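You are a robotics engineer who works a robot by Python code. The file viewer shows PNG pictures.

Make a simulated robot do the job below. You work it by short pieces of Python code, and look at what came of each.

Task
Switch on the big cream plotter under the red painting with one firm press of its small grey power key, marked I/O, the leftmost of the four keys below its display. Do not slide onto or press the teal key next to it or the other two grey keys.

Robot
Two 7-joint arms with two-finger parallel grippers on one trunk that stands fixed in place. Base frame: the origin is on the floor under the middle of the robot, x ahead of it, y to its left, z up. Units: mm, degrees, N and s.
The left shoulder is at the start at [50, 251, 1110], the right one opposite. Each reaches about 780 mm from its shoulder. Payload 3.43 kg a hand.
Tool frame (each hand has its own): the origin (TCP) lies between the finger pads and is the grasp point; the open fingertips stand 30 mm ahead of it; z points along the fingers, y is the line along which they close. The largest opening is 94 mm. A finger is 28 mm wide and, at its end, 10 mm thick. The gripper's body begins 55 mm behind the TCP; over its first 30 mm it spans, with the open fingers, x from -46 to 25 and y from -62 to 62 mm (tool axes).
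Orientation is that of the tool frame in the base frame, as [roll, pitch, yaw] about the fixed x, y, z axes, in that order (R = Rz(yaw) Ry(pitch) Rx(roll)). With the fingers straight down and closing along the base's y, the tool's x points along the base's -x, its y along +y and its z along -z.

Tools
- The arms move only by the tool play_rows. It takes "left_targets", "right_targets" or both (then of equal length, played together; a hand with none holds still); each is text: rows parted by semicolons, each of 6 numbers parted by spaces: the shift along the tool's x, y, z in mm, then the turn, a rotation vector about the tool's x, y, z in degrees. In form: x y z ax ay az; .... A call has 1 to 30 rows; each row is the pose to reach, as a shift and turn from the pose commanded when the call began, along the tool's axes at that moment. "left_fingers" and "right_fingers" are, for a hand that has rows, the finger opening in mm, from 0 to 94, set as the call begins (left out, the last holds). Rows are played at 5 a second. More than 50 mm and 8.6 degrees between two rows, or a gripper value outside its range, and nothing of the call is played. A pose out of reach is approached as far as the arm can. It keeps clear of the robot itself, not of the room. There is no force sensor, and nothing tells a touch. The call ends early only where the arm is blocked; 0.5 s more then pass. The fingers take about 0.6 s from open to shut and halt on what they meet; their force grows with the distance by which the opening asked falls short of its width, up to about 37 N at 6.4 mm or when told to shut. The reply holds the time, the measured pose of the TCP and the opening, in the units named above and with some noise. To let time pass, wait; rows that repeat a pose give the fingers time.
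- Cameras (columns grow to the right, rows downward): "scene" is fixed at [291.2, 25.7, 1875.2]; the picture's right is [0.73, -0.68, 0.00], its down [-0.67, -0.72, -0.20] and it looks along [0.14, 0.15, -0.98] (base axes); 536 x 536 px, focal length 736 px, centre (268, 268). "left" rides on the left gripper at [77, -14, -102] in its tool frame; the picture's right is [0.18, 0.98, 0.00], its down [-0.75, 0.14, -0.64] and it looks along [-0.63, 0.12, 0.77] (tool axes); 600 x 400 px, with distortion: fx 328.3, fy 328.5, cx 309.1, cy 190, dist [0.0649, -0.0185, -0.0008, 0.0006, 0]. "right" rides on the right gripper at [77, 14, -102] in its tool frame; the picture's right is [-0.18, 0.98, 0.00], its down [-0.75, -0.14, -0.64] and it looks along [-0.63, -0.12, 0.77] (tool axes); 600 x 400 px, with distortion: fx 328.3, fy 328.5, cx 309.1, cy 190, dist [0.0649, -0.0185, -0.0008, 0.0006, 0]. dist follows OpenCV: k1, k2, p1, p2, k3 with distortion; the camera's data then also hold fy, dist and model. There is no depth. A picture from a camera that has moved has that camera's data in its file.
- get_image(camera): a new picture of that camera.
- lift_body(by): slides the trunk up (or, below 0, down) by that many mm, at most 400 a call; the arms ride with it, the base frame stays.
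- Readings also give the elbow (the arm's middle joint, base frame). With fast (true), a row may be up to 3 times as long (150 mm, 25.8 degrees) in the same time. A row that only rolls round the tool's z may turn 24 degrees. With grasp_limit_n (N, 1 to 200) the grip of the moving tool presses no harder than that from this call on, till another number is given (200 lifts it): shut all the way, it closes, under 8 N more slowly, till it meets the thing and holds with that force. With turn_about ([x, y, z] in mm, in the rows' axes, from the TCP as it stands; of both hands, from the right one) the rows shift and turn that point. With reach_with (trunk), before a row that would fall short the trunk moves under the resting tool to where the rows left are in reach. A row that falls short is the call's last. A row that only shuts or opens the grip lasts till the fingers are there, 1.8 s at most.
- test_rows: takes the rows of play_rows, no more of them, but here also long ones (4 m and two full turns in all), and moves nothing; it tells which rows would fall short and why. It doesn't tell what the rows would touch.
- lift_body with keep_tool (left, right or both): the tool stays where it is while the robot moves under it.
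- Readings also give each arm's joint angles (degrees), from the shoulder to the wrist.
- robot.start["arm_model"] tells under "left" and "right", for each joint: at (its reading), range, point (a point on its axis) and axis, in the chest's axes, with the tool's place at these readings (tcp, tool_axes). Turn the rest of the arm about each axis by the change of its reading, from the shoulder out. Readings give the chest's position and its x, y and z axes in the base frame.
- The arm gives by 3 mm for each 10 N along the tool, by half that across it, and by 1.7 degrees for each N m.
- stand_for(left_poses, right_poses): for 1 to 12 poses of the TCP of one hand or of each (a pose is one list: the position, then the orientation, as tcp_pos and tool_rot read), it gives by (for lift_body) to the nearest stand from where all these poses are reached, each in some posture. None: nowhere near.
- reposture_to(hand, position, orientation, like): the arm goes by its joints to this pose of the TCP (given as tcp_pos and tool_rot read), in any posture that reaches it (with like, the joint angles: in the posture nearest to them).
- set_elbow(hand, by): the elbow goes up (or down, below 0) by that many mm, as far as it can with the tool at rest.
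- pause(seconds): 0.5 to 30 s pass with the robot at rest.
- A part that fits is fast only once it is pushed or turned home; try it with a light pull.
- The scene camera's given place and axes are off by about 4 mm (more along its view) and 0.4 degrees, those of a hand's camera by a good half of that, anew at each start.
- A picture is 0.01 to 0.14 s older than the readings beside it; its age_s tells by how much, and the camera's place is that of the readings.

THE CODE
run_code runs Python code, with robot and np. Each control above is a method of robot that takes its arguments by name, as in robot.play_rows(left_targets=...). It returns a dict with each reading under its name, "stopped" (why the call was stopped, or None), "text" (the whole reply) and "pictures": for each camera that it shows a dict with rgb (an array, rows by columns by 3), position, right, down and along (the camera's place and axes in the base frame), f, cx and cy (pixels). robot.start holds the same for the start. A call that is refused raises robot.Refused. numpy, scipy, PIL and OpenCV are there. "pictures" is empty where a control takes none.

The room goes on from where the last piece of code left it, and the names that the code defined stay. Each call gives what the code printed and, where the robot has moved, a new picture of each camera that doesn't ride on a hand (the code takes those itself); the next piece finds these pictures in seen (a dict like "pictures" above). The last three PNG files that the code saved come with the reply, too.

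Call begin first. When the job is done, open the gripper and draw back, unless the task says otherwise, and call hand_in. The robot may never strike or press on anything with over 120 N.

Request:
begin()

```text
The code runs in /workdir/runs/start0.
clock: 0.0
left_tcp_pos: [279.2, 290.9, 1299.0]
left_tool_rot: [-180.0, 0.0, 180.0]
left_gripper_width: 94.2
left_joint angles: [0.1, 141.5, 41.6, 89.2, -30.8, 115.2, -145.6]
left_elbow: [63.3, 427.1, 1351.7]
right_tcp_pos: [279.2, -7.2, 1244.7]
right_tool_rot: [-179.9, 0.0, -180.0]
right_gripper_width: 93.8
right_joint angles: [128.4, 5.9, -68.3, 82.6, -51.1, 115.2, -86.6]
right_elbow: [279.3, -263.8, 1298.1]
trunk travel left (down, up): [-325.0, 107.0]
chest position: [-0.1, -0.5, 1109.2]
chest axes: [[1.0, 0.0004, 0.0], [-0.0004, 1.0, 0.0], [0.0, 0.0, 1.0]]
at 0 s; pictures: scene
```

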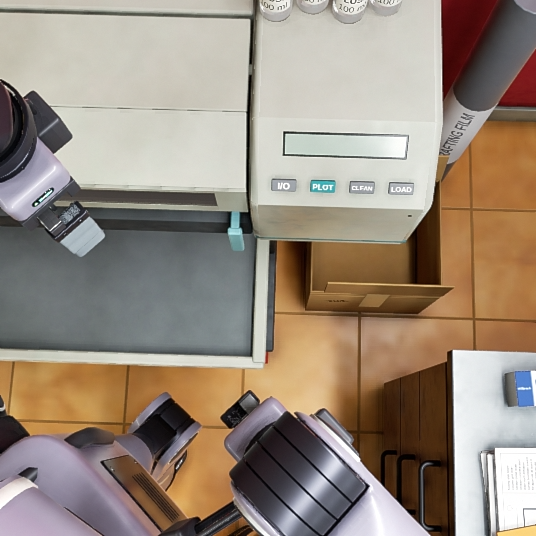

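```python
from PIL import Image
import json
print({k:v for k,v in robot.start.items() if k not in ('pictures','text')})
s=robot.start['pictures']['scene']
print({k:v for k,v in s.items() if k!='rgb'})
Image.fromarray(s['rgb']).resize((1072,1072),Image.LANCZOS).save('scene.png')
for c in ('left','right'):
    r=robot.get_image(camera=c)
    p=r['pictures'][c]
    print({k:v for k,v in p.items() if k!='rgb'})
    Image.fromarray(p['rgb']).save(c+'.png')
```

```text
{'stopped': None, 'clock': 0.0, 'left_tcp_pos': [279.2, 290.9, 1299.0], 'left_tool_rot': [-180.0, 0.0, 180.0], 'left_gripper_width': 94.2, 'left_joint angles': [0.1, 141.5, 41.6, 89.2, -30.8, 115.2, -145.6], 'left_elbow': [63.3, 427.1, 1351.7], 'right_tcp_pos': [279.2, -7.2, 1244.7], 'right_tool_rot': [-179.9, 0.0, -180.0], 'right_gripper_width': 93.8, 'right_joint angles': [128.4, 5.9, -68.3, 82.6, -51.1, 115.2, -86.6], 'right_elbow': [279.3, -263.8, 1298.1], 'trunk travel left (down, up)': [-325.0, 107.0], 'chest position': [-0.1, -0.5, 1109.2], 'chest axes': [[1.0, 0.0004, 0.0], [-0.0004, 1.0, 0.0], [0.0, 0.0, 1.0]], 'arm_model': {'left': {'at': [0.15, 141.48, 41.59, 89.23, -30.85, 115.16, -145.56], 'range': [[-66.0, 170.0], [-23.0, 147.0], [-147.0, 147.0], [2.0, 144.0], [-164.0, 164.0], [-115.0, 115.0], [-172.0, 172.0]], 'point': [[50.0, 186.7, 0.0], [50.0, 251.1, 0.0], [49.8, 306.7, 69.9], [64.3, 426.1, 241.2], [132.9, 391.6, 295.9], [279.2, 291.5, 379.3], [279.2, 291.5, 324.3]], 'axis': [[0.0, -1.0, 0.0], [1.0, 0.0, 0.0026], [0.002, -0.6227, -0.7824], [0.665, 0.5852, -0.464], [-0.7467, 0.511, -0.4258], [0.5648, 0.8252, -0.0001], [-0.0005, 0.0005, 1.0]], 'slides': [False, False, False, False, False, False, False], 'tcp': [279.3, 291.4, 189.3], 'tool_axes': [[-1.0, -0.001, -0.0005], [-0.001, 1.0, -0.0005],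 [0.0005, -0.0005, -1.0]]}, 'right': {'at': [128.4, 5.87, -68.26, 82.58, -51.15, 115.16, -86.57], 'range': [[-66.0, 170.0], [-23.0, 147.0], [-147.0, 147.0], [2.0, 144.0], [-164.0, 164.0], [-115.0, 115.0], [-172.0, 172.0]], 'point': [[50.0, -186.7, 0.0], [50.0, -251.1, 0.0], [119.6, -260.3, 55.2], [278.9, -263.1, 190.9], [289.8, -184.3, 241.5], [279.3, -7.4, 324.9], [279.3, -7.3, 269.9]], 'axis': [[0.0, -1.0, 0.0], [0.6211, 0.0, -0.7837], [0.7796, -0.1022, 0.6179], [-0.6066, -0.3685, 0.7045], [-0.0537, 0.9031, 0.4261], [-0.9982, -0.0593, -0.0001], [0.0, 0.001, -1.0]], 'slides': [False, False, False, False, False, False, False], 'tcp': [279.3, -7.2, 134.9], 'tool_axes': [[-1.0, 0.0005, 0.0], [0.0005, 1.0, 0.001], [0.0, 0.001, -1.0]]}}}
{'position': array([ 291.2,   25.7, 1875.2]), 'right': array([ 0.7321, -0.6812,  0.    ]), 'down': array([-0.6673, -0.7172, -0.2008]), 'along': array([ 0.1368,  0.147 , -0.9796]), 'f': 736.3, 'cx': 268.0, 'cy': 268.0, 'age_s': 0.072}
{'position': array([ 201.5,  278.1, 1401.4]), 'right': array([-1.858e-01,  9.825e-01, -3.000e-04]), 'down': array([0.753 , 0.1425, 0.6424]), 'along': array([ 0.6312,  0.1192, -0.7664]), 'f': 328.3, 'cx': 309.1, 'cy': 190.0, 'fy': 328.5, 'dist': array([ 0.0649, -0.0185, -0.0008,  0.0006,  0.    ]), 'model': 'radial', 'age_s': 0.061}
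{'position': array([ 203. ,    7.3, 1345.8]), 'right': array([0.1841, 0.9829, 0.0011]), 'down': array([ 0.7537, -0.142 ,  0.6417]), 'along': array([ 0.6308, -0.1173, -0.767 ]), 'f': 328.3, 'cx': 309.1, 'cy': 190.0, 'fy': 328.5, 'dist': array([ 0.0649, -0.0185, -0.0008,  0.0006,  0.    ]), 'model': 'radial', 'age_s': 0.073}
at 0 s; pictures: scene.png, left.png, right.png
```

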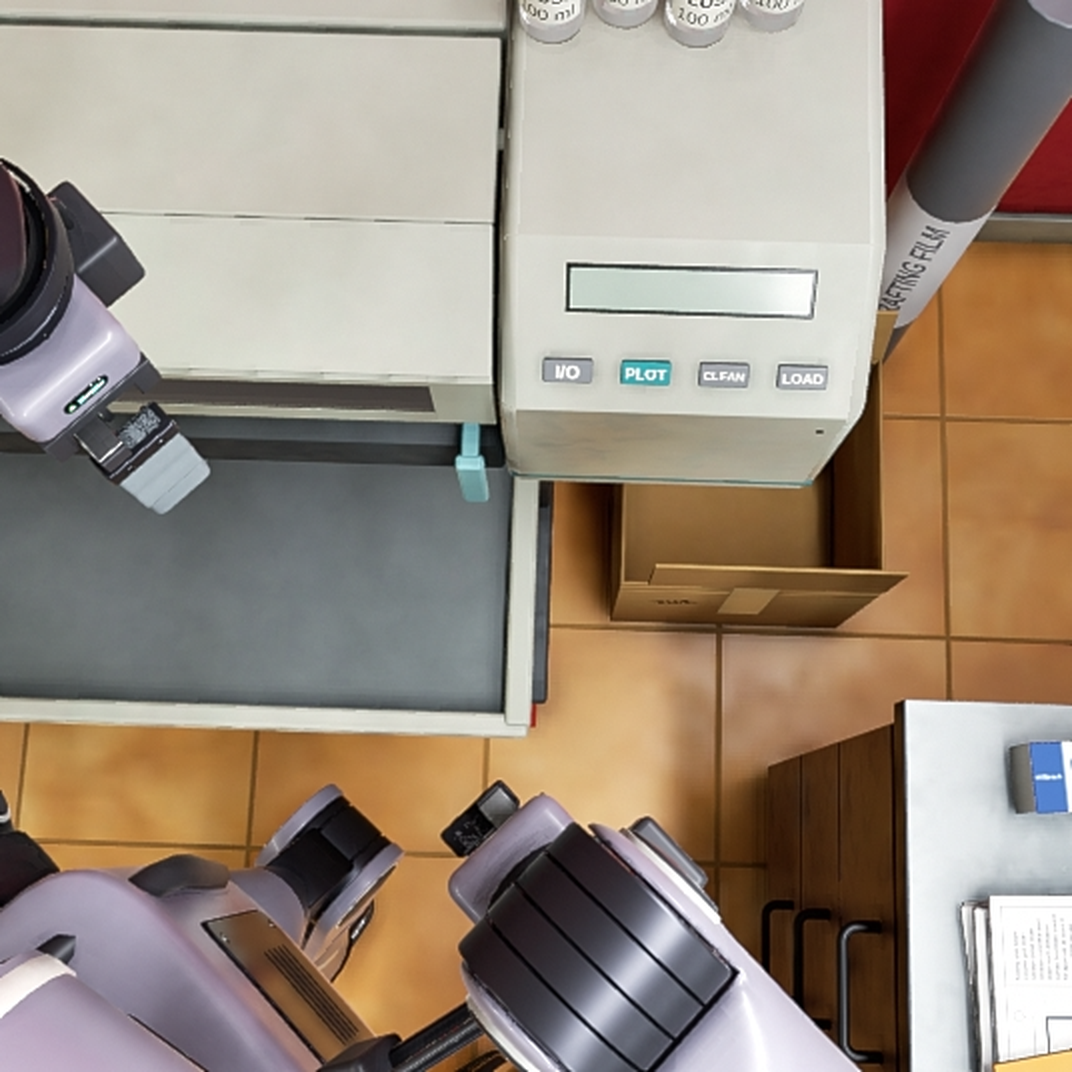

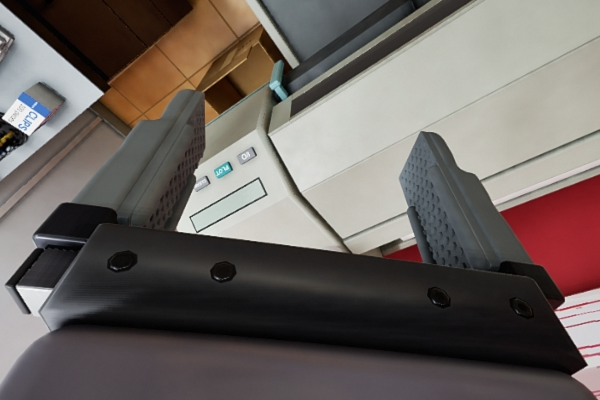

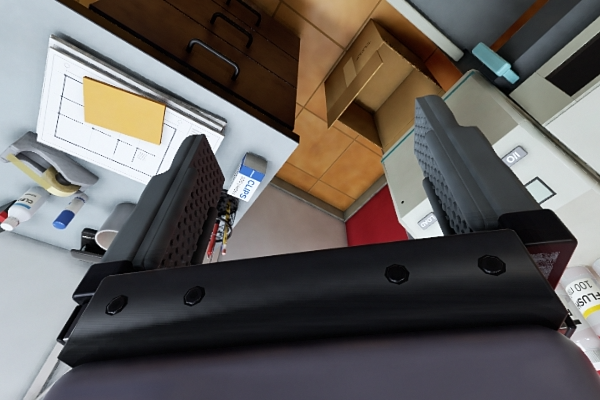

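```python
import cv2
from scipy.spatial.transform import Rotation as Rot
def ray(p,uv):
    if 'dist' in p:
        K=np.array([[p['f'],0,p['cx']],[0,p['fy'],p['cy']],[0,0,1]])
        x,y=cv2.undistortPoints(np.array([[uv]],float),K,np.array(p['dist']))[0,0]
    else:
        x,y=(uv[0]-p['cx'])/p['f'],(uv[1]-p['cy'])/p['f']
    d=x*np.array(p['right'])+y*np.array(p['down'])+np.array(p['along'])
    return np.array(p['position'],float),d/np.linalg.norm(d)
def proj(p,X):
    v=np.array(X,float)-p['position']
    c=np.array([v@p['right'],v@p['down'],v@p['along']])
    if 'dist' in p:
        K=np.array([[p['f'],0,p['cx']],[0,p['fy'],p['cy']],[0,0,1]])
        return cv2.projectPoints(c[None],np.zeros(3),np.zeros(3),K,np.array(p['dist']))[0][0,0]
    return np.array([p['cx']+p['f']*c[0]/c[2],p['cy']+p['f']*c[1]/c[2]])
def tri(obs):
    A=np.zeros((3,3));b=np.zeros(3)
    for p,uv in obs:
        o,d=ray(p,uv);M=np.eye(3)-np.outer(d,d);A+=M;b+=M@o
    X=np.linalg.solve(A,b)
    return X,[np.round(proj(p,X)-uv,1) for p,uv in obs]
S0=robot.start['pictures']['scene']
L0=robot.get_image(camera='left')['pictures']['left']
R0=robot.get_image(camera='right')['pictures']['right']
def crop(p,box,k,name):
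    im=Image.fromarray(p['rgb']).crop(box);im=im.resize((im.width*k,im.height*k),Image.BICUBIC);im.save(name)
crop(S0,(240,100,460,260),5,'a.png')
crop(L0,(170,110,310,250),7,'b.png')
crop(R0,(400,110,600,250),5,'c.png')
print(tri([(S0,(283.5,185.3)),(L0,(247,155)),(R0,(514,156))]))
print(tri([(S0,(323,186.5)),(L0,(223,169.5))]))
```

```text
(array([508.12953283, 232.96733893, 964.41787035]), [array([-1.9, -2.8]), array([-1.6, -0.5]), array([-1.6, -0.4])])
(array([546.88909606, 195.8970581 , 958.81589475]), [array([-0.2, -2.1]), array([-1.1, -1.2])])
at 0 s; pictures: a.png, b.png, c.png
```

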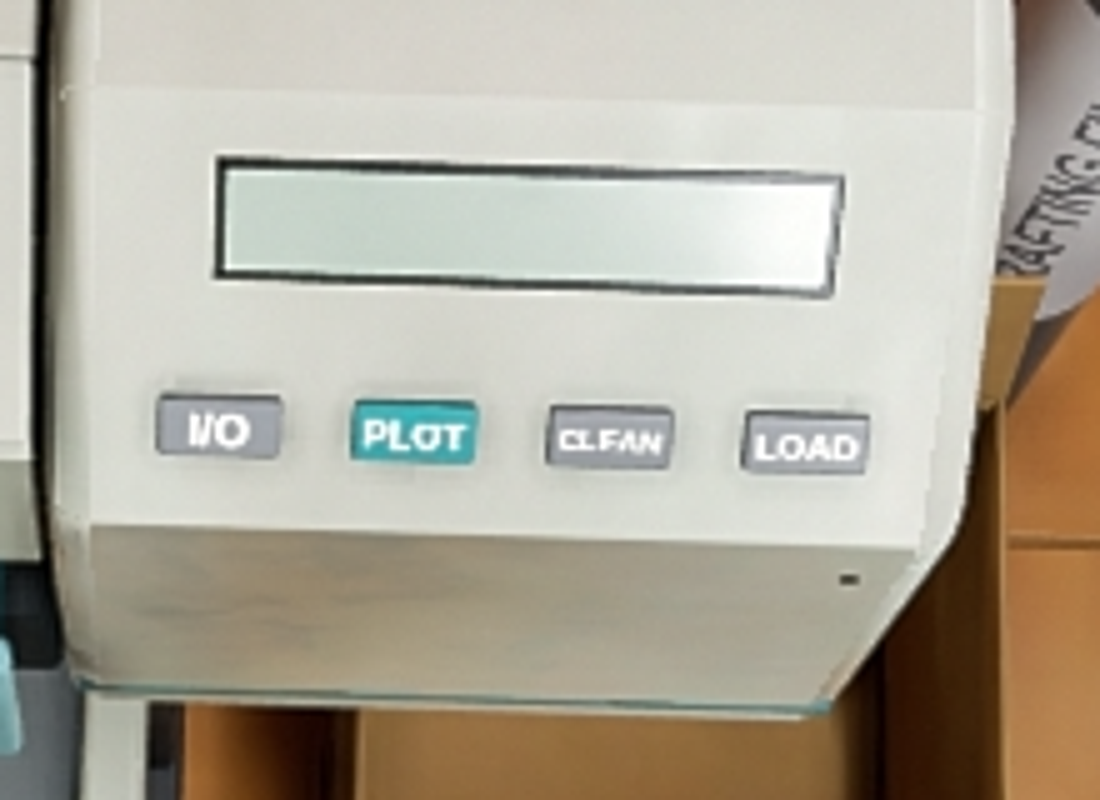

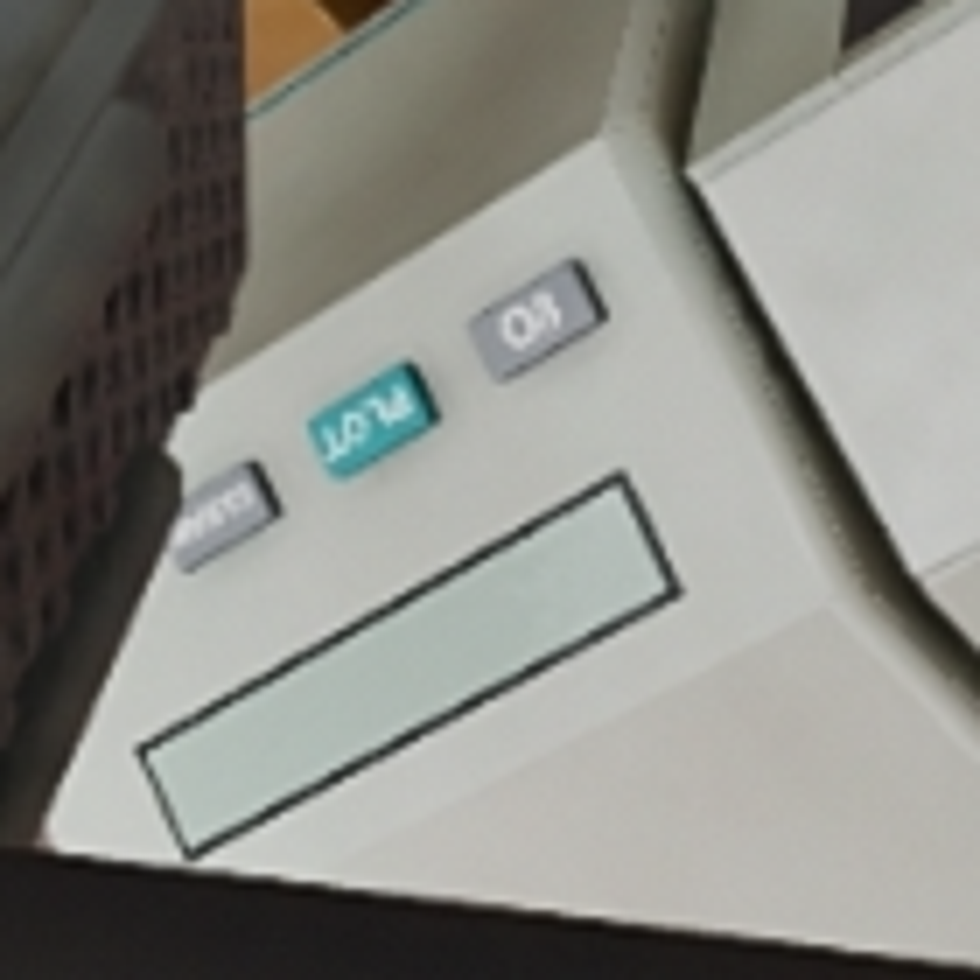

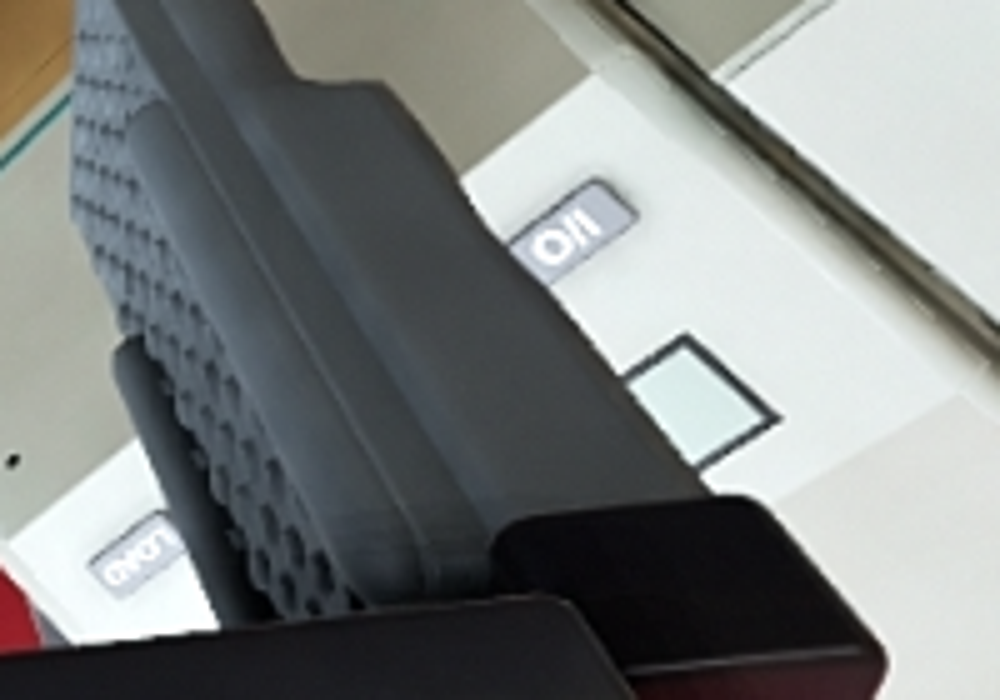

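```python
def cs(x,y): return (240+x/5-.5,100+y/5-.5)
def cl(x,y): return (170+x/7-.5,110+y/7-.5)
def cr(x,y): return (400+x/5-.5,110+y/5-.5)
P={}
P['dBL']=tri([(S0,cs(214,278)),(L0,cl(624,470)),(R0,cr(686,333))])
P['dTL']=tri([(S0,cs(216,156)),(L0,cl(684,594)),(R0,cr(783,419))])
P['dBR']=tri([(S0,cs(834,298)),(L0,cl(136,749))])
P['dTR']=tri([(S0,cs(845,175)),(L0,cl(190,861))])
P['pBL']=tri([(S0,cs(90,524)),(L0,cl(603,137)),(R0,cr(592,74))])
P['pTL']=tri([(S0,cs(97,87)),(L0,cl(835,603)),(R0,cr(957,393))])
P['io']=tri([(S0,cs(219,428)),(L0,cl(533,320)),(R0,cr(567,236))])
P['load']=tri([(S0,cs(806,445)),(R0,cr(142,560))])
for k,v in P.items(): print(k,np.round(v[0],1),v[1])
for k in ['dBL','dTL','pBL','pTL','io']:
    pass
print(tri([(L0,cl(603,137)),(R0,cr(592,74))]),tri([(L0,cl(835,603)),(R0,cr(957,393))]),tri([(L0,cl(533,320)),(R0,cr(567,236))]))
```

```text
dBL [529.5 256.4 987.4] [array([-0.7, -2.1]), array([-1.3, -0.6]), array([-0.3, -0.6])]
dTL [ 546.5  273.9 1007.2] [array([-0.5, -1.8]), array([-1.2, -0.6]), array([ 0. , -0.6])]
dBR [642.3 144.7 984.6] [array([-0.2, -1.6]), array([-0.9, -0.8])]
dTR [ 659.1  162.9 1004.6] [array([-0.2, -1.3]), array([-0.7, -0.6])]
pBL [471.2 240.9 943.6] [array([-0.8, -2.7]), array([-1.7, -0.6]), array([-0.5, -1.1])]
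pTL [ 535.4  306.  1015.8] [array([-0.6, -2.7]), array([-1.9, -0.7]), array([ 0.3, -1.2])]
io [507.8 231.6 966.1] [array([-1.1, -2.1]), array([-1.2, -0.4]), array([-0.9, -0.5])]
load [612.7 123.5 970.2] [array([-1.2, -0.7]), array([-1.2,  0.3])]
(array([474.03235628, 243.39815137, 940.82520374]), [array([-0.1,  0.4]), array([ 0. , -0.5])]) (array([ 540.37691166,  309.433588  , 1011.90763217]), [array([-0.1,  0.4]), array([ 0. , -0.5])]) (array([509.16312907, 233.48499184, 965.08266898]), [array([-0. ,  0.2]), array([ 0. , -0.3])])
at 0 s; pictures: none, as the robot has not moved
```

```python
def Rm(rpy): return Rot.from_euler('xyz',rpy,degrees=True).as_matrix()
def rpy(R): return Rot.from_matrix(R).as_euler('xyz',degrees=True)
def frame(az,sl):
    a,s=np.radians(az),np.radians(sl)
    w=np.array([np.cos(a),np.sin(a),0]);Z=np.array([0,0,1.])
    up=w*np.cos(s)+Z*np.sin(s);n=-w*np.sin(s)+Z*np.cos(s)
    u=np.cross(up,n)
    return u,up,n
u,up,n=frame(45.3,38.5)
Rt=np.column_stack([-up,np.cross(-n,-up),-n])
key=np.array([508.5,232.5,965.5])
print(u,up,n,rpy(Rt))
cmd={h:(np.array(robot.start[h+'_tcp_pos']),Rm(robot.start[h+'_tool_rot'])) for h in('left','right')}
def rows(h,p,R=None,step=25,ang=5,hold=0):
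    p0,R0_=cmd[h]
    if R is None:R=R0_
    d=R0_.T@(np.array(p)-p0);rv=Rot.from_matrix(R0_.T@R).as_rotvec(degrees=True)
    N=int(max(1,np.ceil(np.linalg.norm(d)/step),np.ceil(np.linalg.norm(rv)/ang)))
    rs=[np.r_[d,rv]*min(1,(i+1)/N) for i in range(N+hold)]
    return '; '.join(' '.join('%.3f'%x for x in r) for r in rs)
def show(r):
    print({k:v for k,v in r.items() if k not in('pictures','text','chest axes')})
def move(h,p,R=None,fingers=None,**kw):
    if R is None:R=cmd[h][1]
    a={h+'_targets':rows(h,p,R,**kw)}
    if fingers is not None:a[h+'_fingers']=fingers
    r=robot.play_rows(**a)
    cmd[h]=(np.array(p,float),R)
    print(r['text'])
    return r
pre=key+n*160
print(robot.test_rows(right_targets=rows('right',pre,Rt))['text'])
print(robot.test_rows(right_targets=rows('right',key+n*20,Rt))['text'])
```

```text
[ 0.71079947 -0.7033947   0.        ] [0.55048243 0.55627747 0.62251464] [-0.4378735  -0.44248308  0.78260816] [-180.    38.5 -134.7]
every row is in reach
right hand would fall short: row 17 (row 17: the arm would meet the robot's body; short by 13.0 mm and 2.0 degrees; no clear posture reaches the last pose from here; it does with the tool turned by [8.0, 8.0, 9.0] degrees about the base axes; with reach_with the robot looks for a place from which the rows are in reach)
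at 0 s; pictures: scene
```

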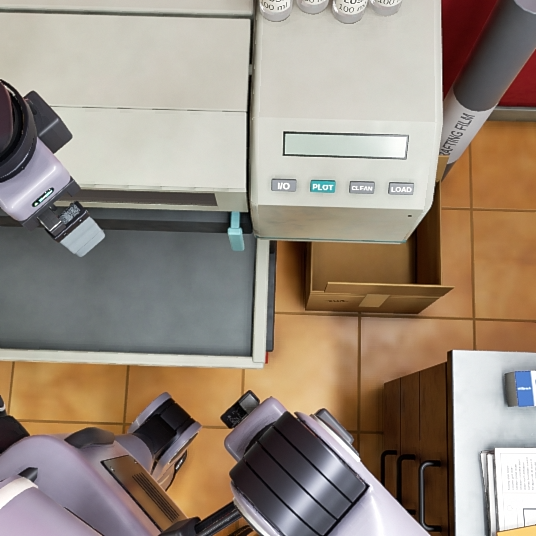

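```python
def pose(p,R): return [float(x) for x in np.r_[p,rpy(R)]]
ps=[pose(key+n*d,Rt) for d in (160,80,15)]
print(robot.stand_for(right_poses=ps)['text'])
print(robot.stand_for(left_poses=ps)['text'])
for d in (160,15):
    print(d,robot.test_rows(left_targets=rows('left',key+n*d,Rt))['text'])
for roll in (-90,-45,45,90):
    R2=Rt@Rot.from_euler('z',roll,degrees=True).as_matrix()
    for h in('left','right'):
        print(roll,h,robot.test_rows(**{h+'_targets':rows(h,key+n*15,R2,step=40,ang=8)})['text'])
```

```text
by: None
by: 0.0
160 left hand would fall short: row 10, 11, 12 (row 10: joint 2 at its end (1 is at the shoulder); short by 3.0 mm and 1.0 degrees; another posture of the arm reaches the last pose; with reach_with the robot looks for a place from which the rows are in reach)
15 left hand would fall short: row 16 (row 16: joint 1, 2 at its end (1 is at the shoulder); short by 10.0 mm and 1.0 degrees; another posture of the arm reaches the last pose; with reach_with the robot looks for a place from which the rows are in reach)
-90 left left hand would fall short: row 18 (row 18: joint 1, 2 at its end (1 is at the shoulder); short by 9.0 mm and 3.0 degrees; another posture of the arm reaches the last pose; with reach_with the robot looks for a place from which the rows are in reach)
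-90 right right hand would fall short: row 12, 13, 14, 15, 16, 17, 18 (row 12: joint 7 at its end (1 is at the shoulder); short by 13.0 mm and 4.0 degrees; no clear posture reaches the last pose from here; it does with the tool turned by [11.0, -11.0, 0.0] degrees about the base axes; with reach_with the robot looks for a place from which the rows are in reach)
-45 left left hand would fall short: row 13 (row 13: joint 1, 2 at its end (1 is at the shoulder); short by 8.0 mm and 2.0 degrees; another posture of the arm reaches the last pose; with reach_with the robot looks for a place from which the rows are in reach)
-45 right right hand would fall short: row 12, 13 (row 12: joint 7 at its end (1 is at the shoulder); short by 12.0 mm and 3.0 degrees; no clear posture reaches the last pose from here; it does with the tool turned by [13.0, -2.0, 7.0] degrees about the base axes; with reach_with the robot looks for a place from which the rows are in reach)
45 left left hand would fall short: row 10 (row 10: joint 1, 2 at its end (1 is at the shoulder); short by 11.0 mm and 1.0 degrees; another posture of the arm reaches the last pose; with reach_with the robot looks for a place from which the rows are in reach)
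45 right right hand would fall short: row 11 (row 11: the arm would meet the robot's body; short by 19.0 mm and 2.0 degrees; no clear posture reaches the last pose from here; it does with the tool turned by [8.0, 8.0, 9.0] degrees about the base axes; with reach_with the robot looks for a place from which the rows are in reach)
90 left left hand would fall short: row 10 (row 10: joint 1, 2 at its end (1 is at the shoulder); short by 14.0 mm and 2.0 degrees; another posture of the arm reaches the last pose; with reach_with the robot looks for a place from which the rows are in reach)
90 right right hand would fall short: row 11 (row 11: the arm would meet the robot's body; short by 18.0 mm and 2.0 degrees; no clear posture reaches the last pose from here; it does with the tool turned by [8.0, 8.0, 9.0] degrees about the base axes; with reach_with the robot looks for a place from which the rows are in reach)
at 0 s; pictures: scene
```

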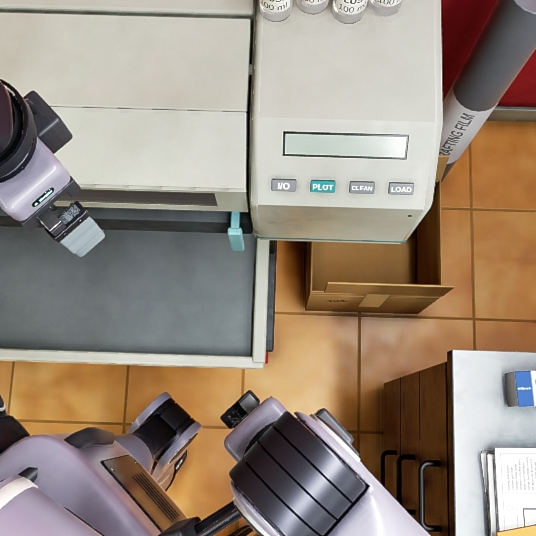

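```python
from scipy.optimize import least_squares
AM=robot.start['arm_model']
chest=np.array([-0.1,-0.5,1109.7])
def fk(h,q,ch=None):
    if ch is None: ch=chest
    m=AM[h];R=np.eye(3);t=np.zeros(3);pts=[]
    for i in range(7):
        a=np.array(m['axis'][i]);a=a/np.linalg.norm(a);p=np.array(m['point'][i])
        pts.append(R@p+t+ch)
        Ri=Rot.from_rotvec(a*np.radians(q[i]-m['at'][i])).as_matrix()
        t=t+R@(p-Ri@p);R=R@Ri
    return R@np.array(m['tcp'])+t+ch,R@np.array(m['tool_axes']).T,np.array(pts)
def ik(h,p,R,q0,reg=0.0,ch=None):
    lo,hi=np.array(AM[h]['range']).T
    def f(q):
        pp,RR,_=fk(h,q,ch)
        return np.r_[pp-p,Rot.from_matrix(R.T@RR).as_rotvec(degrees=True)*3,reg*(q-q0)]
    s=least_squares(f,np.clip(q0,lo+.1,hi-.1),bounds=(lo,hi),max_nfev=60)
    return s.x,np.linalg.norm(s.fun[:6])
rng=np.random.default_rng(0)
lo,hi=np.array(AM['left']['range']).T
sol=[]
import time;t0=time.time()
for i in range(60):
    q,e=ik('left',key+n*28,Rt,rng.uniform(lo,hi),0.002)
    if e<1: sol.append((min((q-lo).min(),(hi-q).min()),q,fk('left',q)[2][3]))
for m,q,el in sorted(sol,key=lambda s:-s[0]): print(round(m),np.round(q),np.round(el))
print(time.time()-t0)
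```

```text
27 [ 118.   29. -120.  107.   75.  -88.  120.] [ 291.  381. 1228.]
24 [ 115.   31. -116.  107.   73.  -91.  119.] [ 294.  387. 1215.]
24 [ 121.   28. -123.  107.   77.  -85.  120.] [ 288.  375. 1239.]
24 [ 121.   28. -123.  107. -103.   85.  -60.] [ 288.  375. 1239.]
23 [ 122.   27. -124.  107.   78.  -84.  121.] [ 287.  373. 1243.]
15 [ 104.   34. -102.  107.   66. -100.  115.] [ 301.  400. 1170.]
15 [ 104.   34. -102.  107. -115.  100.  -65.] [ 301.  400. 1168.]
14 [ 128.   23. -133.  107.  -97.   76.  -58.] [ 278.  351. 1274.]
13 [ 102.   34. -100.  107.   64. -102.  115.] [ 302.  402. 1160.]
12 [ 130.   21. -135.  107.  -95.   74.  -58.] [ 276.  345. 1281.]
10 [  98.   35.  -94.  107. -119.  105.  -67.] [ 304.  403. 1142.]
8 [  95.   35.  -91.  107. -121.  107.  -68.] [ 305.  404. 1131.]
5 [  91.   35.  -87.  107.   56. -110.  110.] [ 306.  404. 1117.]
3 [  88.   34.  -83.  107.   54. -112.  108.] [ 307.  402. 1103.]
1 [  39.  -21.   -6.  107.  -51. -114.   25.] [239. 143. 906.]
0 [  39.  -23.   -5.  107.  127.  113. -156.] [236. 133. 908.]
0 [  84.   34.  -77.  107.   50. -115.  106.] [ 307.  400. 1085.]
0 [  39.  -23.   -5.  107.  127.  113. -156.] [236. 133. 908.]
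0 [  39.  -23.   -5.  107.  127.  113. -156.] [236. 133. 908.]
0 [  39.  -23.   -5.  107.  127.  113. -156.] [236. 133. 908.]
0 [  39.  -20.   -7.  107.  130.  115. -154.] [240. 147. 905.]
0 [  84.   34.  -77.  107. -130.  115.  -74.] [ 307.  400. 1085.]
0 [  84.   34.  -77.  107. -130.  115.  -74.] [ 307.  400. 1085.]
0 [  84.   34.  -77.  107.   50. -115.  106.] [ 307.  400. 1085.]
0 [  39.  -20.   -7.  107.  -50. -115.   26.] [240. 147. 905.]
0 [  84.   34.  -77.  107.   50. -115.  106.] [ 307.  400. 1085.]
0 [  39.  -23.   -5.  107.  -53. -113.   24.] [236. 133. 908.]
5.551579475402832
at 0 s; pictures: none, as the robot has not moved
```

```python
qL=np.array(robot.start['left_joint angles'])
for tgt in ([380,230,1260],[400,200,1220],key+n*200):
    q,e=ik('left',np.array(tgt,float),Rt,np.array([115,31,-116,107,-107,91,-61.]),0.02)
    print(tgt,np.round(q),e)
    for s in np.linspace(0,1,9):
        p,R,pts=fk('left',qL+(q-qL)*s)
        print('  ',np.round(p),np.round(pts[3]),np.round(pts[5]))
print(robot.test_rows(right_targets=rows('right',[330,-190,1260]))['text'])
```

```text
[380, 230, 1260] [ 149.   34. -101.  101.  -76.  115.  -79.] 0.007385581841377047
   [ 279.  291. 1299.] [  64.  426. 1351.] [ 279.  291. 1489.]
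   [ 250.  391. 1290.] [   6.  480. 1295.] [ 224.  421. 1476.]
   [ 240.  454. 1245.] [ -11.  520. 1222.] [ 199.  516. 1420.]
   [ 264.  469. 1194.] [  16.  543. 1156.] [ 223.  556. 1357.]
   [ 310.  438. 1164.] [  76.  548. 1121.] [ 280.  535. 1324.]
   [ 354.  377. 1165.] [ 144.  533. 1129.] [ 333.  461. 1334.]
   [ 379.  310. 1187.] [ 196.  502. 1177.] [ 353.  354. 1370.]
   [ 386.  256. 1219.] [ 213.  456. 1252.] [ 335.  241. 1401.]
   [ 380.  230. 1260.] [ 186.  400. 1329.] [ 297.  146. 1409.]
[400, 200, 1220] [140.  30. -97. 103. -81. 114. -72.] 0.005287349316882756
   [ 279.  291. 1299.] [  64.  426. 1351.] [ 279.  291. 1489.]
   [ 254.  392. 1286.] [  10.  481. 1294.] [ 230.  421. 1472.]
   [ 248.  454. 1237.] [  -4.  522. 1221.] [ 211.  514. 1413.]
   [ 274.  466. 1181.] [  25.  545. 1154.] [ 238.  551. 1348.]
   [ 321.  432. 1147.] [  85.  547. 1116.] [ 297.  526. 1310.]
   [ 366.  367. 1142.] [ 156.  529. 1119.] [ 353.  447. 1314.]
   [ 392.  294. 1159.] [ 214.  494. 1164.] [ 374.  335. 1344.]
   [ 401.  234. 1185.] [ 240.  444. 1235.] [ 355.  215. 1369.]
   [ 400.  200. 1220.] [ 223.  383. 1313.] [ 317.  116. 1369.]
[ 420.92530043  144.00338476 1122.02163137] [ 130.   21. -101.  107.  -86.  106.  -58.] 0.0041639165327662375
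   [ 279.  291. 1299.] [  64.  426. 1351.] [ 279.  291. 1489.]
   [ 263.  395. 1276.] [  16.  485. 1291.] [ 241.  427. 1462.]
   [ 265.  454. 1215.] [   7.  527. 1214.] [ 234.  518. 1392.]
   [ 298.  455. 1149.] [  41.  547. 1144.] [ 273.  544. 1315.]
   [ 347.  405. 1106.] [ 107.  543. 1102.] [ 338.  502. 1269.]
   [ 389.  324. 1092.] [ 183.  517. 1102.] [ 393.  403. 1265.]
   [ 410.  239. 1096.] [ 247.  472. 1143.] [ 408.  276. 1282.]
   [ 416.  175. 1105.] [ 280.  411. 1212.] [ 380.  152. 1290.]
   [ 421.  144. 1122.] [ 271.  340. 1288.] [ 338.   60. 1271.]
every row is in reach
at 0 s; pictures: scene
```

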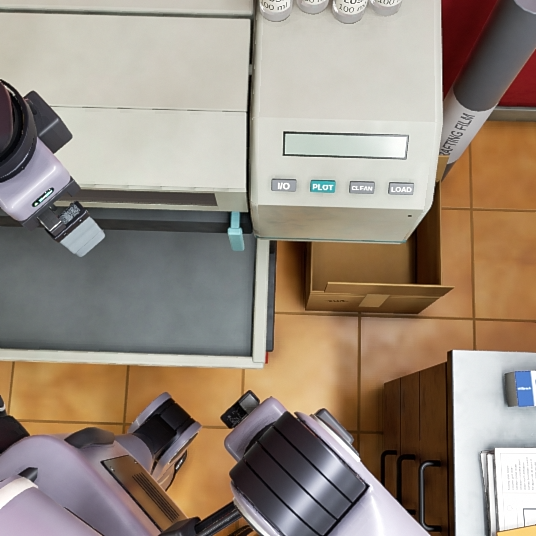

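```python
r=move('right',[330,-190,1260])
r=robot.lift_body(by=70);print(r['text'])
for h in cmd: cmd[h]=(np.array(r[h+'_tcp_pos']),Rm(r[h+'_tool_rot']))
L1=robot.get_image(camera='left')['pictures']['left'];Image.fromarray(L1['rgb']).save('left.png')
R1=robot.get_image(camera='right')['pictures']['right'];Image.fromarray(R1['rgb']).save('right.png')
```

```text
clock: 2.1
left_tcp_pos: [279.4, 290.9, 1298.8]
left_tool_rot: [-180.0, 0.0, 180.0]
left_gripper_width: 94.2
left_joint angles: [0.2, 141.4, 41.5, 89.4, -30.9, 115.1, -145.5]
left_elbow: [63.3, 427.1, 1351.7]
right_tcp_pos: [331.2, -188.8, 1261.0]
right_tool_rot: [180.0, -0.1, -180.0]
right_gripper_width: 93.8
right_joint angles: [143.3, 35.8, -94.2, 89.1, -44.2, 115.7, -117.4]
right_elbow: [200.9, -408.6, 1313.7]
right joints allow a turn about the tool's z of: [310.0, -50.0]
trunk travel left (down, up): [-325.0, 107.0]
chest position: [0.7, 0.3, 1109.8]
chest axes: [[1.0, 0.0, -0.0002], [0.0, 1.0, 0.0], [0.0002, 0.0, 1.0]]
clock: 3.5
left_tcp_pos: [279.3, 291.6, 1368.5]
left_tool_rot: [-179.9, 0.1, 180.0]
left_gripper_width: 94.2
left_joint angles: [0.2, 141.4, 41.6, 89.4, -30.9, 115.1, -145.5]
left_elbow: [67.4, 429.7, 1418.8]
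right_tcp_pos: [331.4, -188.7, 1328.4]
right_tool_rot: [-179.9, 0.0, -180.0]
right_gripper_width: 93.8
right_joint angles: [144.3, 35.6, -95.4, 89.1, -43.7, 115.1, -117.7]
right_elbow: [199.6, -409.7, 1382.1]
trunk travel left (down, up): [-395.0, 37.0]
chest position: [0.3, -0.2, 1179.2]
chest axes: [[1.0, 0.0, -0.0002], [0.0, 1.0, 0.0], [0.0002, 0.0, 1.0]]
at 4 s; pictures: scene, left.png, right.png
```

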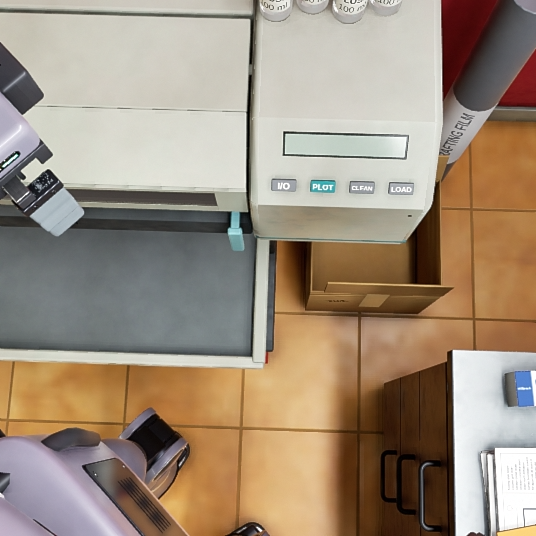

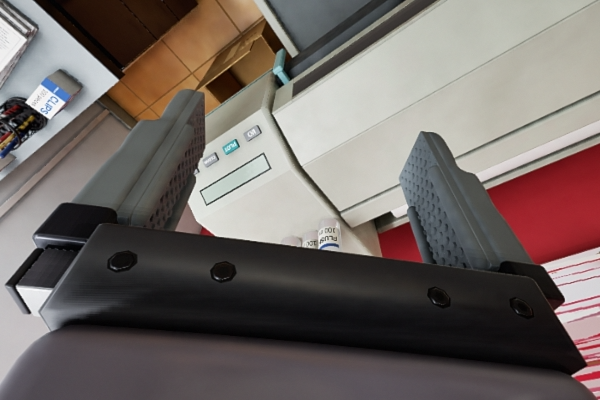

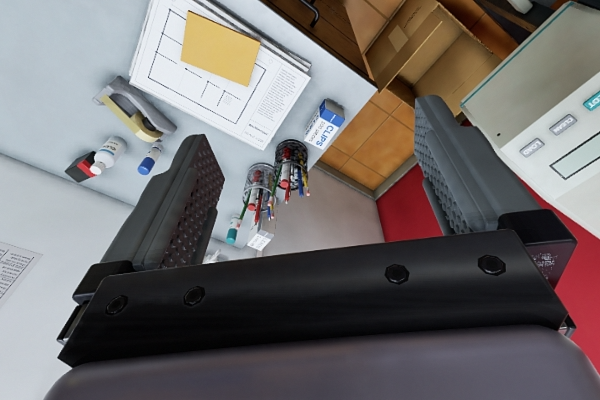

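```python
chest=np.array([0.3,-0.2,1179.7])
tgt=np.array([420,190,1240.])
q,e=ik('left',tgt,Rt,np.array([125,28,-116,107,-100,91,-61.]),0.02)
print(np.round(q),e)
try:
    r=robot.reposture_to(hand='left',position=[float(x) for x in tgt],orientation=[float(x) for x in rpy(Rt)],like=[float(x) for x in q])
    print(r['text'])
    cmd['left']=(tgt,Rt)
    L2=robot.get_image(camera='left')['pictures']['left'];Image.fromarray(L2['rgb']).save('left.png')
except robot.Refused as ex: print('refused',ex)
```

```text
[ 139.   28. -105.  106.  -82.  105.  -68.] 0.003495521008222858
refused it found no way there; nothing moved
at 4 s; pictures: scene
```

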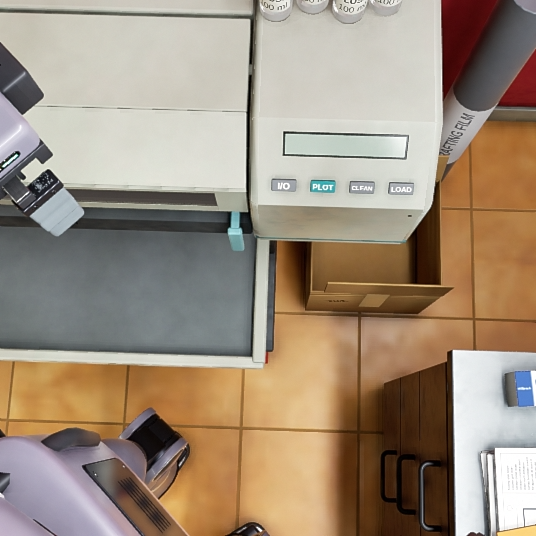

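```python
qL=np.array(r['left_joint angles']);qT=q.copy()
print(qL,qT)
for s in np.linspace(0,1,13):
    p,R,pts=fk('left',qL+(qT-qL)*s)
    print(round(s,2),np.round(p),np.round(R[:,2],2),np.round(pts[3]),np.round(pts[5]))
```

```text
[   0.2  141.4   41.6   89.4  -30.9  115.1 -145.5] [ 138.9427406    28.27766008 -105.10029302  106.34691377  -81.80967774
  105.47314679  -67.58084553]
0.0 [ 279.  291. 1369.] [ 0.  0. -1.] [  64.  426. 1421.] [ 279.  291. 1559.]
0.08 [ 265.  363. 1362.] [ 0.09 -0.11 -0.99] [  25.  466. 1385.] [ 248.  383. 1550.]
0.17 [ 256.  419. 1335.] [ 0.16 -0.22 -0.96] [   2.  499. 1339.] [ 225.  460. 1518.]
0.25 [ 258.  454. 1296.] [ 0.19 -0.33 -0.93] [-1.000e+00  5.240e+02  1.288e+03] [ 221.  516. 1472.]
0.33 [ 275.  464. 1255.] [ 0.19 -0.42 -0.89] [  15.  541. 1241.] [ 239.  544. 1423.]
0.42 [ 304.  450. 1220.] [ 0.16 -0.49 -0.86] [  47.  548. 1204.] [ 274.  543. 1383.]
0.5 [ 337.  417. 1197.] [ 0.11 -0.51 -0.86] [  91.  546. 1183.] [ 316.  513. 1360.]
0.58 [ 368.  370. 1188.] [ 0.06 -0.47 -0.88] [ 140.  535. 1180.] [ 356.  459. 1356.]
0.67 [ 391.  318. 1190.] [ 0.05 -0.37 -0.93] [ 186.  516. 1197.] [ 382.  388. 1366.]
0.75 [ 405.  268. 1197.] [ 0.08 -0.21 -0.97] [ 222.  489. 1231.] [ 390.  308. 1382.]
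0.83 [ 412.  227. 1207.] [ 0.17 -0.01 -0.99] [ 244.  456. 1277.] [ 380.  229. 1394.]
0.92 [ 416.  201. 1220.] [ 0.3   0.22 -0.93] [ 248.  417. 1329.] [ 359.  160. 1397.]
1.0 [ 420.  190. 1240.] [ 0.44  0.44 -0.78] [ 232.  375. 1381.] [ 337.  106. 1389.]
at 4 s; pictures: none, as the robot has not moved
```

```python
def repo(h,q):
    p,R,_=fk(h,q)
    r=robot.reposture_to(hand=h,position=[float(x) for x in p],orientation=[float(x) for x in rpy(R)],like=[float(x) for x in q])
    print(r['text']);cmd[h]=(p,R);return r
def snap(c,name=None):
    r=robot.get_image(camera=c);p=r['pictures'][c];p['r']={k:v for k,v in r.items() if k not in('pictures','text')}
    Image.fromarray(p['rgb']).save(name or c+'.png');return p
q1=qL+(qT-qL)*0.3;q1[5]=108
try:
    r=repo('left',q1);L2=snap('left')
except robot.Refused as ex: print('refused',ex)
```

```text
clock: 5.7
left_tcp_pos: [278.0, 460.2, 1274.7]
left_tool_rot: [-151.5, -4.2, -139.0]
left_gripper_width: 94.2
left_joint angles: [37.2, 122.3, -12.6, 94.5, -35.0, 97.9, -134.0]
left_elbow: [-27.1, 504.6, 1315.8]
right_tcp_pos: [331.1, -189.2, 1330.1]
right_tool_rot: [-179.9, 0.0, -180.0]
right_gripper_width: 93.8
right_joint angles: [144.3, 35.4, -95.4, 88.8, -43.7, 115.3, -117.9]
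right_elbow: [198.8, -408.9, 1385.2]
trunk travel left (down, up): [-395.0, 37.0]
chest position: [-0.0, -0.3, 1178.8]
chest axes: [[1.0, 0.0, 0.0001], [0.0, 1.0, 0.0001], [-0.0001, -0.0001, 1.0]]
at 6 s; pictures: scene, left.png
```

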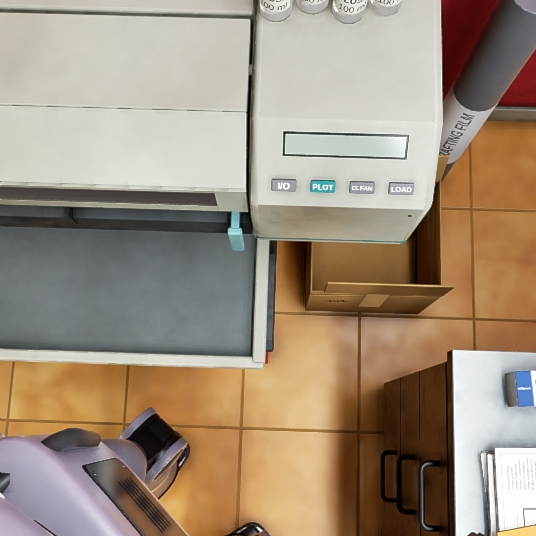

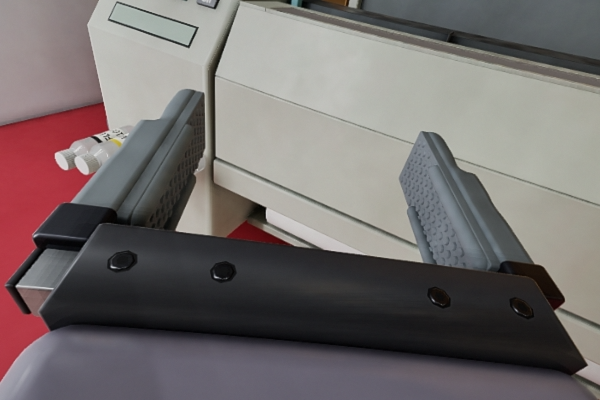

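```python
q2=qL+(qT-qL)*0.68;q2[5]=102
print(np.round(q2),np.round(fk('left',q2)[0]))
try:
    r=repo('left',q2);L3=snap('left')
except robot.Refused as ex: print('refused',ex)
```

```text
[ 95.  64. -58. 101. -66. 102. -93.] [ 408.  295. 1198.]
clock: 8.5
left_tcp_pos: [409.1, 295.1, 1197.6]
left_tool_rot: [-156.2, -10.8, -140.5]
left_gripper_width: 94.2
left_joint angles: [98.5, 65.3, -63.5, 100.8, -64.2, 100.3, -93.0]
left_elbow: [187.5, 513.1, 1214.2]
right_tcp_pos: [331.1, -189.1, 1330.1]
right_tool_rot: [-179.9, 0.0, -180.0]
right_gripper_width: 93.8
right_joint angles: [144.2, 35.5, -95.3, 89.0, -43.8, 115.2, -117.8]
right_elbow: [201.4, -407.4, 1385.5]
trunk travel left (down, up): [-395.0, 37.0]
chest position: [-0.0, -0.2, 1179.6]
chest axes: [[1.0, -0.0001, 0.0001], [0.0001, 1.0, 0.0], [-0.0001, 0.0, 1.0]]
at 8 s; pictures: scene, left.png
```

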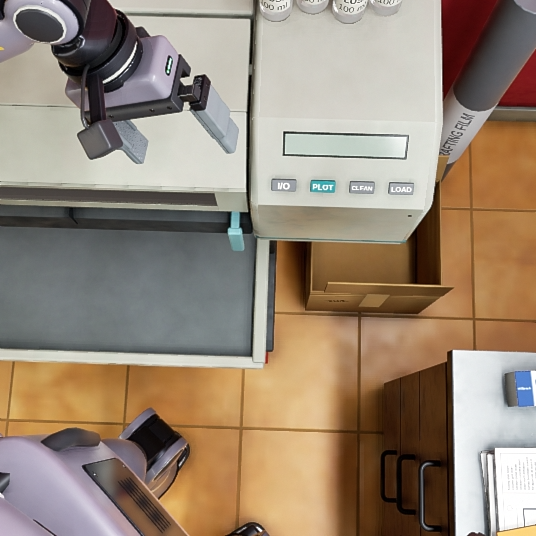

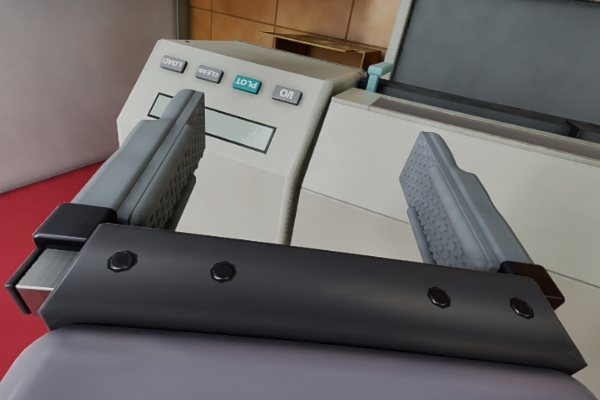

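```python
for d in (200,120,15):
    print(d,robot.test_rows(left_targets=rows('left',key+n*d,Rt))['text'])
for cz in (1179,1140,1110):
  for d in (160,28):
    q,e=ik('left',key+n*d,Rt,np.array([120,28,-116,107,-100,88,-61.]),0.02,ch=np.array([0,0,cz]));print(cz,d,np.round(q),round(e,2))
```

```text
200 every row is in reach
120 every row is in reach
15 every row is in reach
1179 160 [ 123.   22. -113.  113.  -95.   95.  -50.] 0.0
1179 28 [ 111.   27. -124.  106. -112.   83.  -54.] 0.0
1140 160 [ 127.   23. -111.  111.  -91.   97.  -55.] 0.0
1140 28 [ 115.   28. -122.  107. -108.   86.  -57.] 0.0
1110 160 [ 130.   23. -109.  109.  -88.   99.  -58.] 0.0
1110 28 [ 118.   29. -120.  107. -105.   87.  -60.] 0.0
at 8 s; pictures: scene
```

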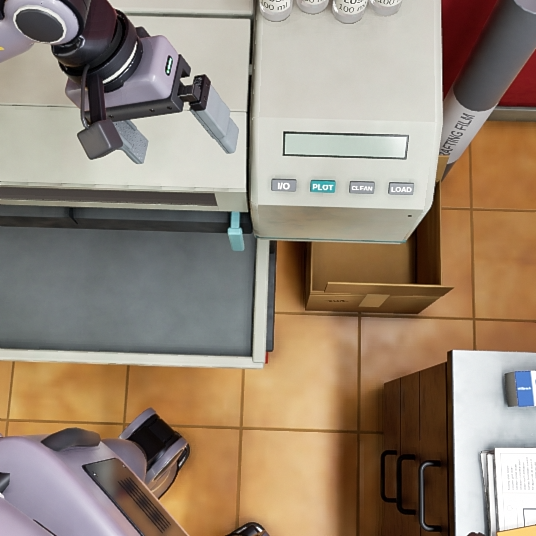

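```python
r=move('left',key+n*180,Rt,step=20,ang=4,hold=1)
L4=snap('left')
print(proj(L4,key))
```

```text
clock: 11.8
left_tcp_pos: [429.7, 153.4, 1105.6]
left_tool_rot: [179.9, 38.6, -134.7]
left_gripper_width: 94.2
left_joint angles: [113.9, 23.8, -100.4, 113.3, -99.2, 106.9, -50.9]
left_elbow: [306.4, 349.4, 1287.6]
right_tcp_pos: [331.2, -188.8, 1330.0]
right_tool_rot: [-179.8, 0.0, -180.0]
right_gripper_width: 93.8
right_joint angles: [144.1, 35.5, -95.3, 89.0, -43.8, 115.2, -117.7]
right_elbow: [201.4, -407.4, 1385.5]
left joints allow a turn about the tool's z of: [120.0, -220.0]
trunk travel left (down, up): [-395.0, 37.0]
chest position: [0.9, 0.0, 1179.9]
chest axes: [[1.0, 0.0, -0.0001], [0.0, 1.0, -0.0002], [0.0001, 0.0002, 1.0]]
[306.70244239  36.4563601 ]
at 12 s; pictures: scene, left.png
```

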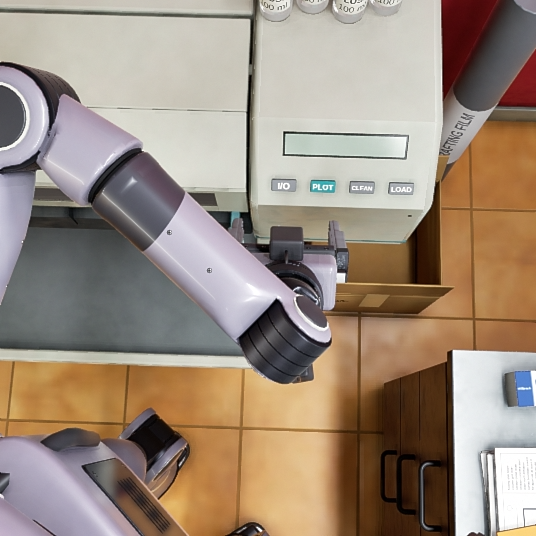

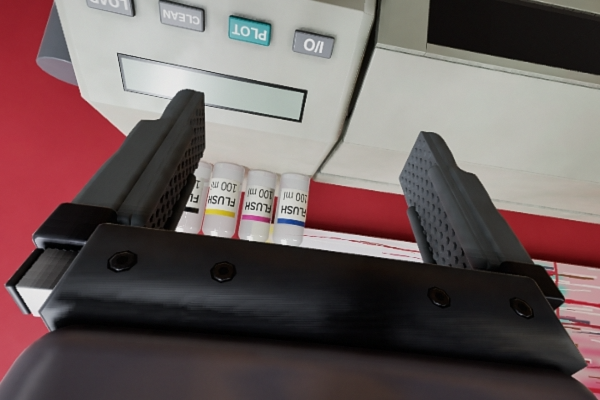

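```python
V=[]
def Rz(a): return Rot.from_euler('z',a,degrees=True).as_matrix()
import io,contextlib
def qmove(*a,**k):
    with contextlib.redirect_stdout(io.StringIO()): r=move(*a,**k)
    h=a[0];print(r['stopped'],r[h+'_tcp_pos'],r[h+'_tool_rot'],r[h+'_gripper_width'],'cmd',np.round(cmd[h][0],1))
    return r
views=[(key+n*110,Rt),(key+n*110+u*45-up*25,Rt),(key+n*110-u*45-up*25,Rt)]
for i,(p,R) in enumerate(views):
    qmove('left',p,R,step=20,ang=4,hold=2)
    V.append(snap('left','v%d.png'%i))
```

```text
None [461.4, 184.5, 1050.0] [180.0, 38.5, -134.8] 94.2 cmd [ 460.3  183.8 1051.6]
None [480.3, 138.0, 1036.3] [180.0, 38.5, -134.8] 94.2 cmd [ 478.6  138.3 1036. ]
None [413.4, 199.7, 1036.2] [-179.9, 38.5, -134.7] 94.2 cmd [ 414.6  201.6 1036. ]
at 16 s; pictures: scene, v0.png, v1.png, v2.png
```

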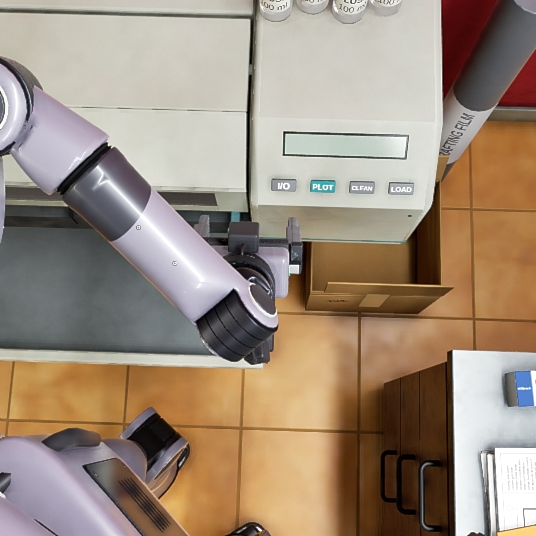

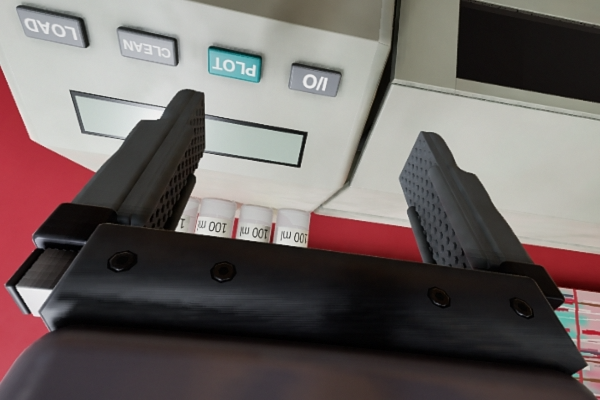

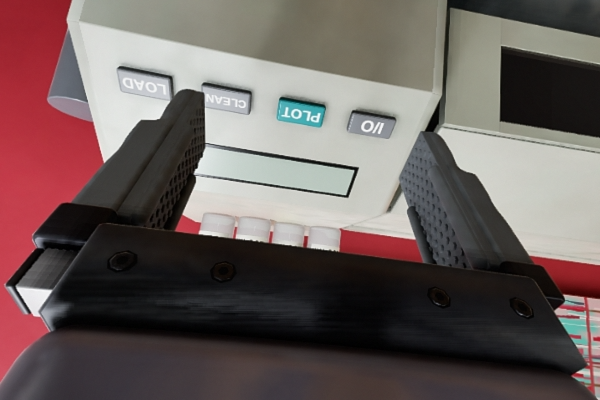

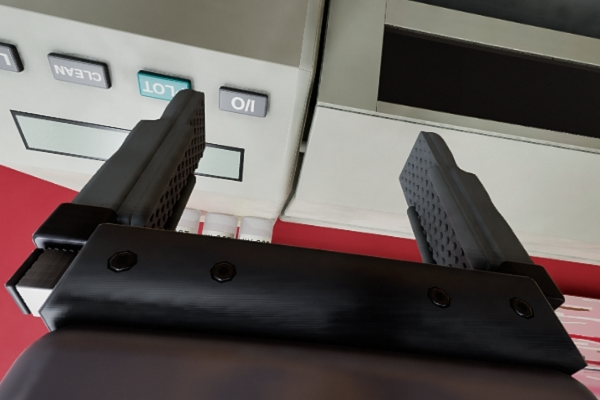

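```python
views=[(key+n*110-up*10,Rt@Rz(45)),(key+n*110-up*10,Rt@Rz(-45))]
for i,(p,R) in enumerate(views):
    t=robot.test_rows(left_targets=rows('left',p,R,step=20,ang=5))['text'];print(t)
    if 'every row' in t:
        qmove('left',p,R,step=20,ang=5,hold=2)
        V.append(snap('left','v%d.png'%i))
qmove('left',key+n*90,Rt,step=20,ang=5,hold=2)
V.append(snap('left','v2.png'))
```

```text
every row is in reach
None [455.0, 179.5, 1046.7] [150.5, 26.0, 173.5] 94.2 cmd [ 454.8  178.3 1045.4]
every row is in reach
None [454.7, 177.5, 1045.1] [-150.6, 26.0, -82.5] 94.2 cmd [ 454.8  178.3 1045.4]
None [469.4, 192.6, 1034.4] [180.0, 38.6, -134.9] 94.2 cmd [ 469.1  192.7 1035.9]
at 25 s; pictures: scene, v0.png, v1.png, v2.png
```

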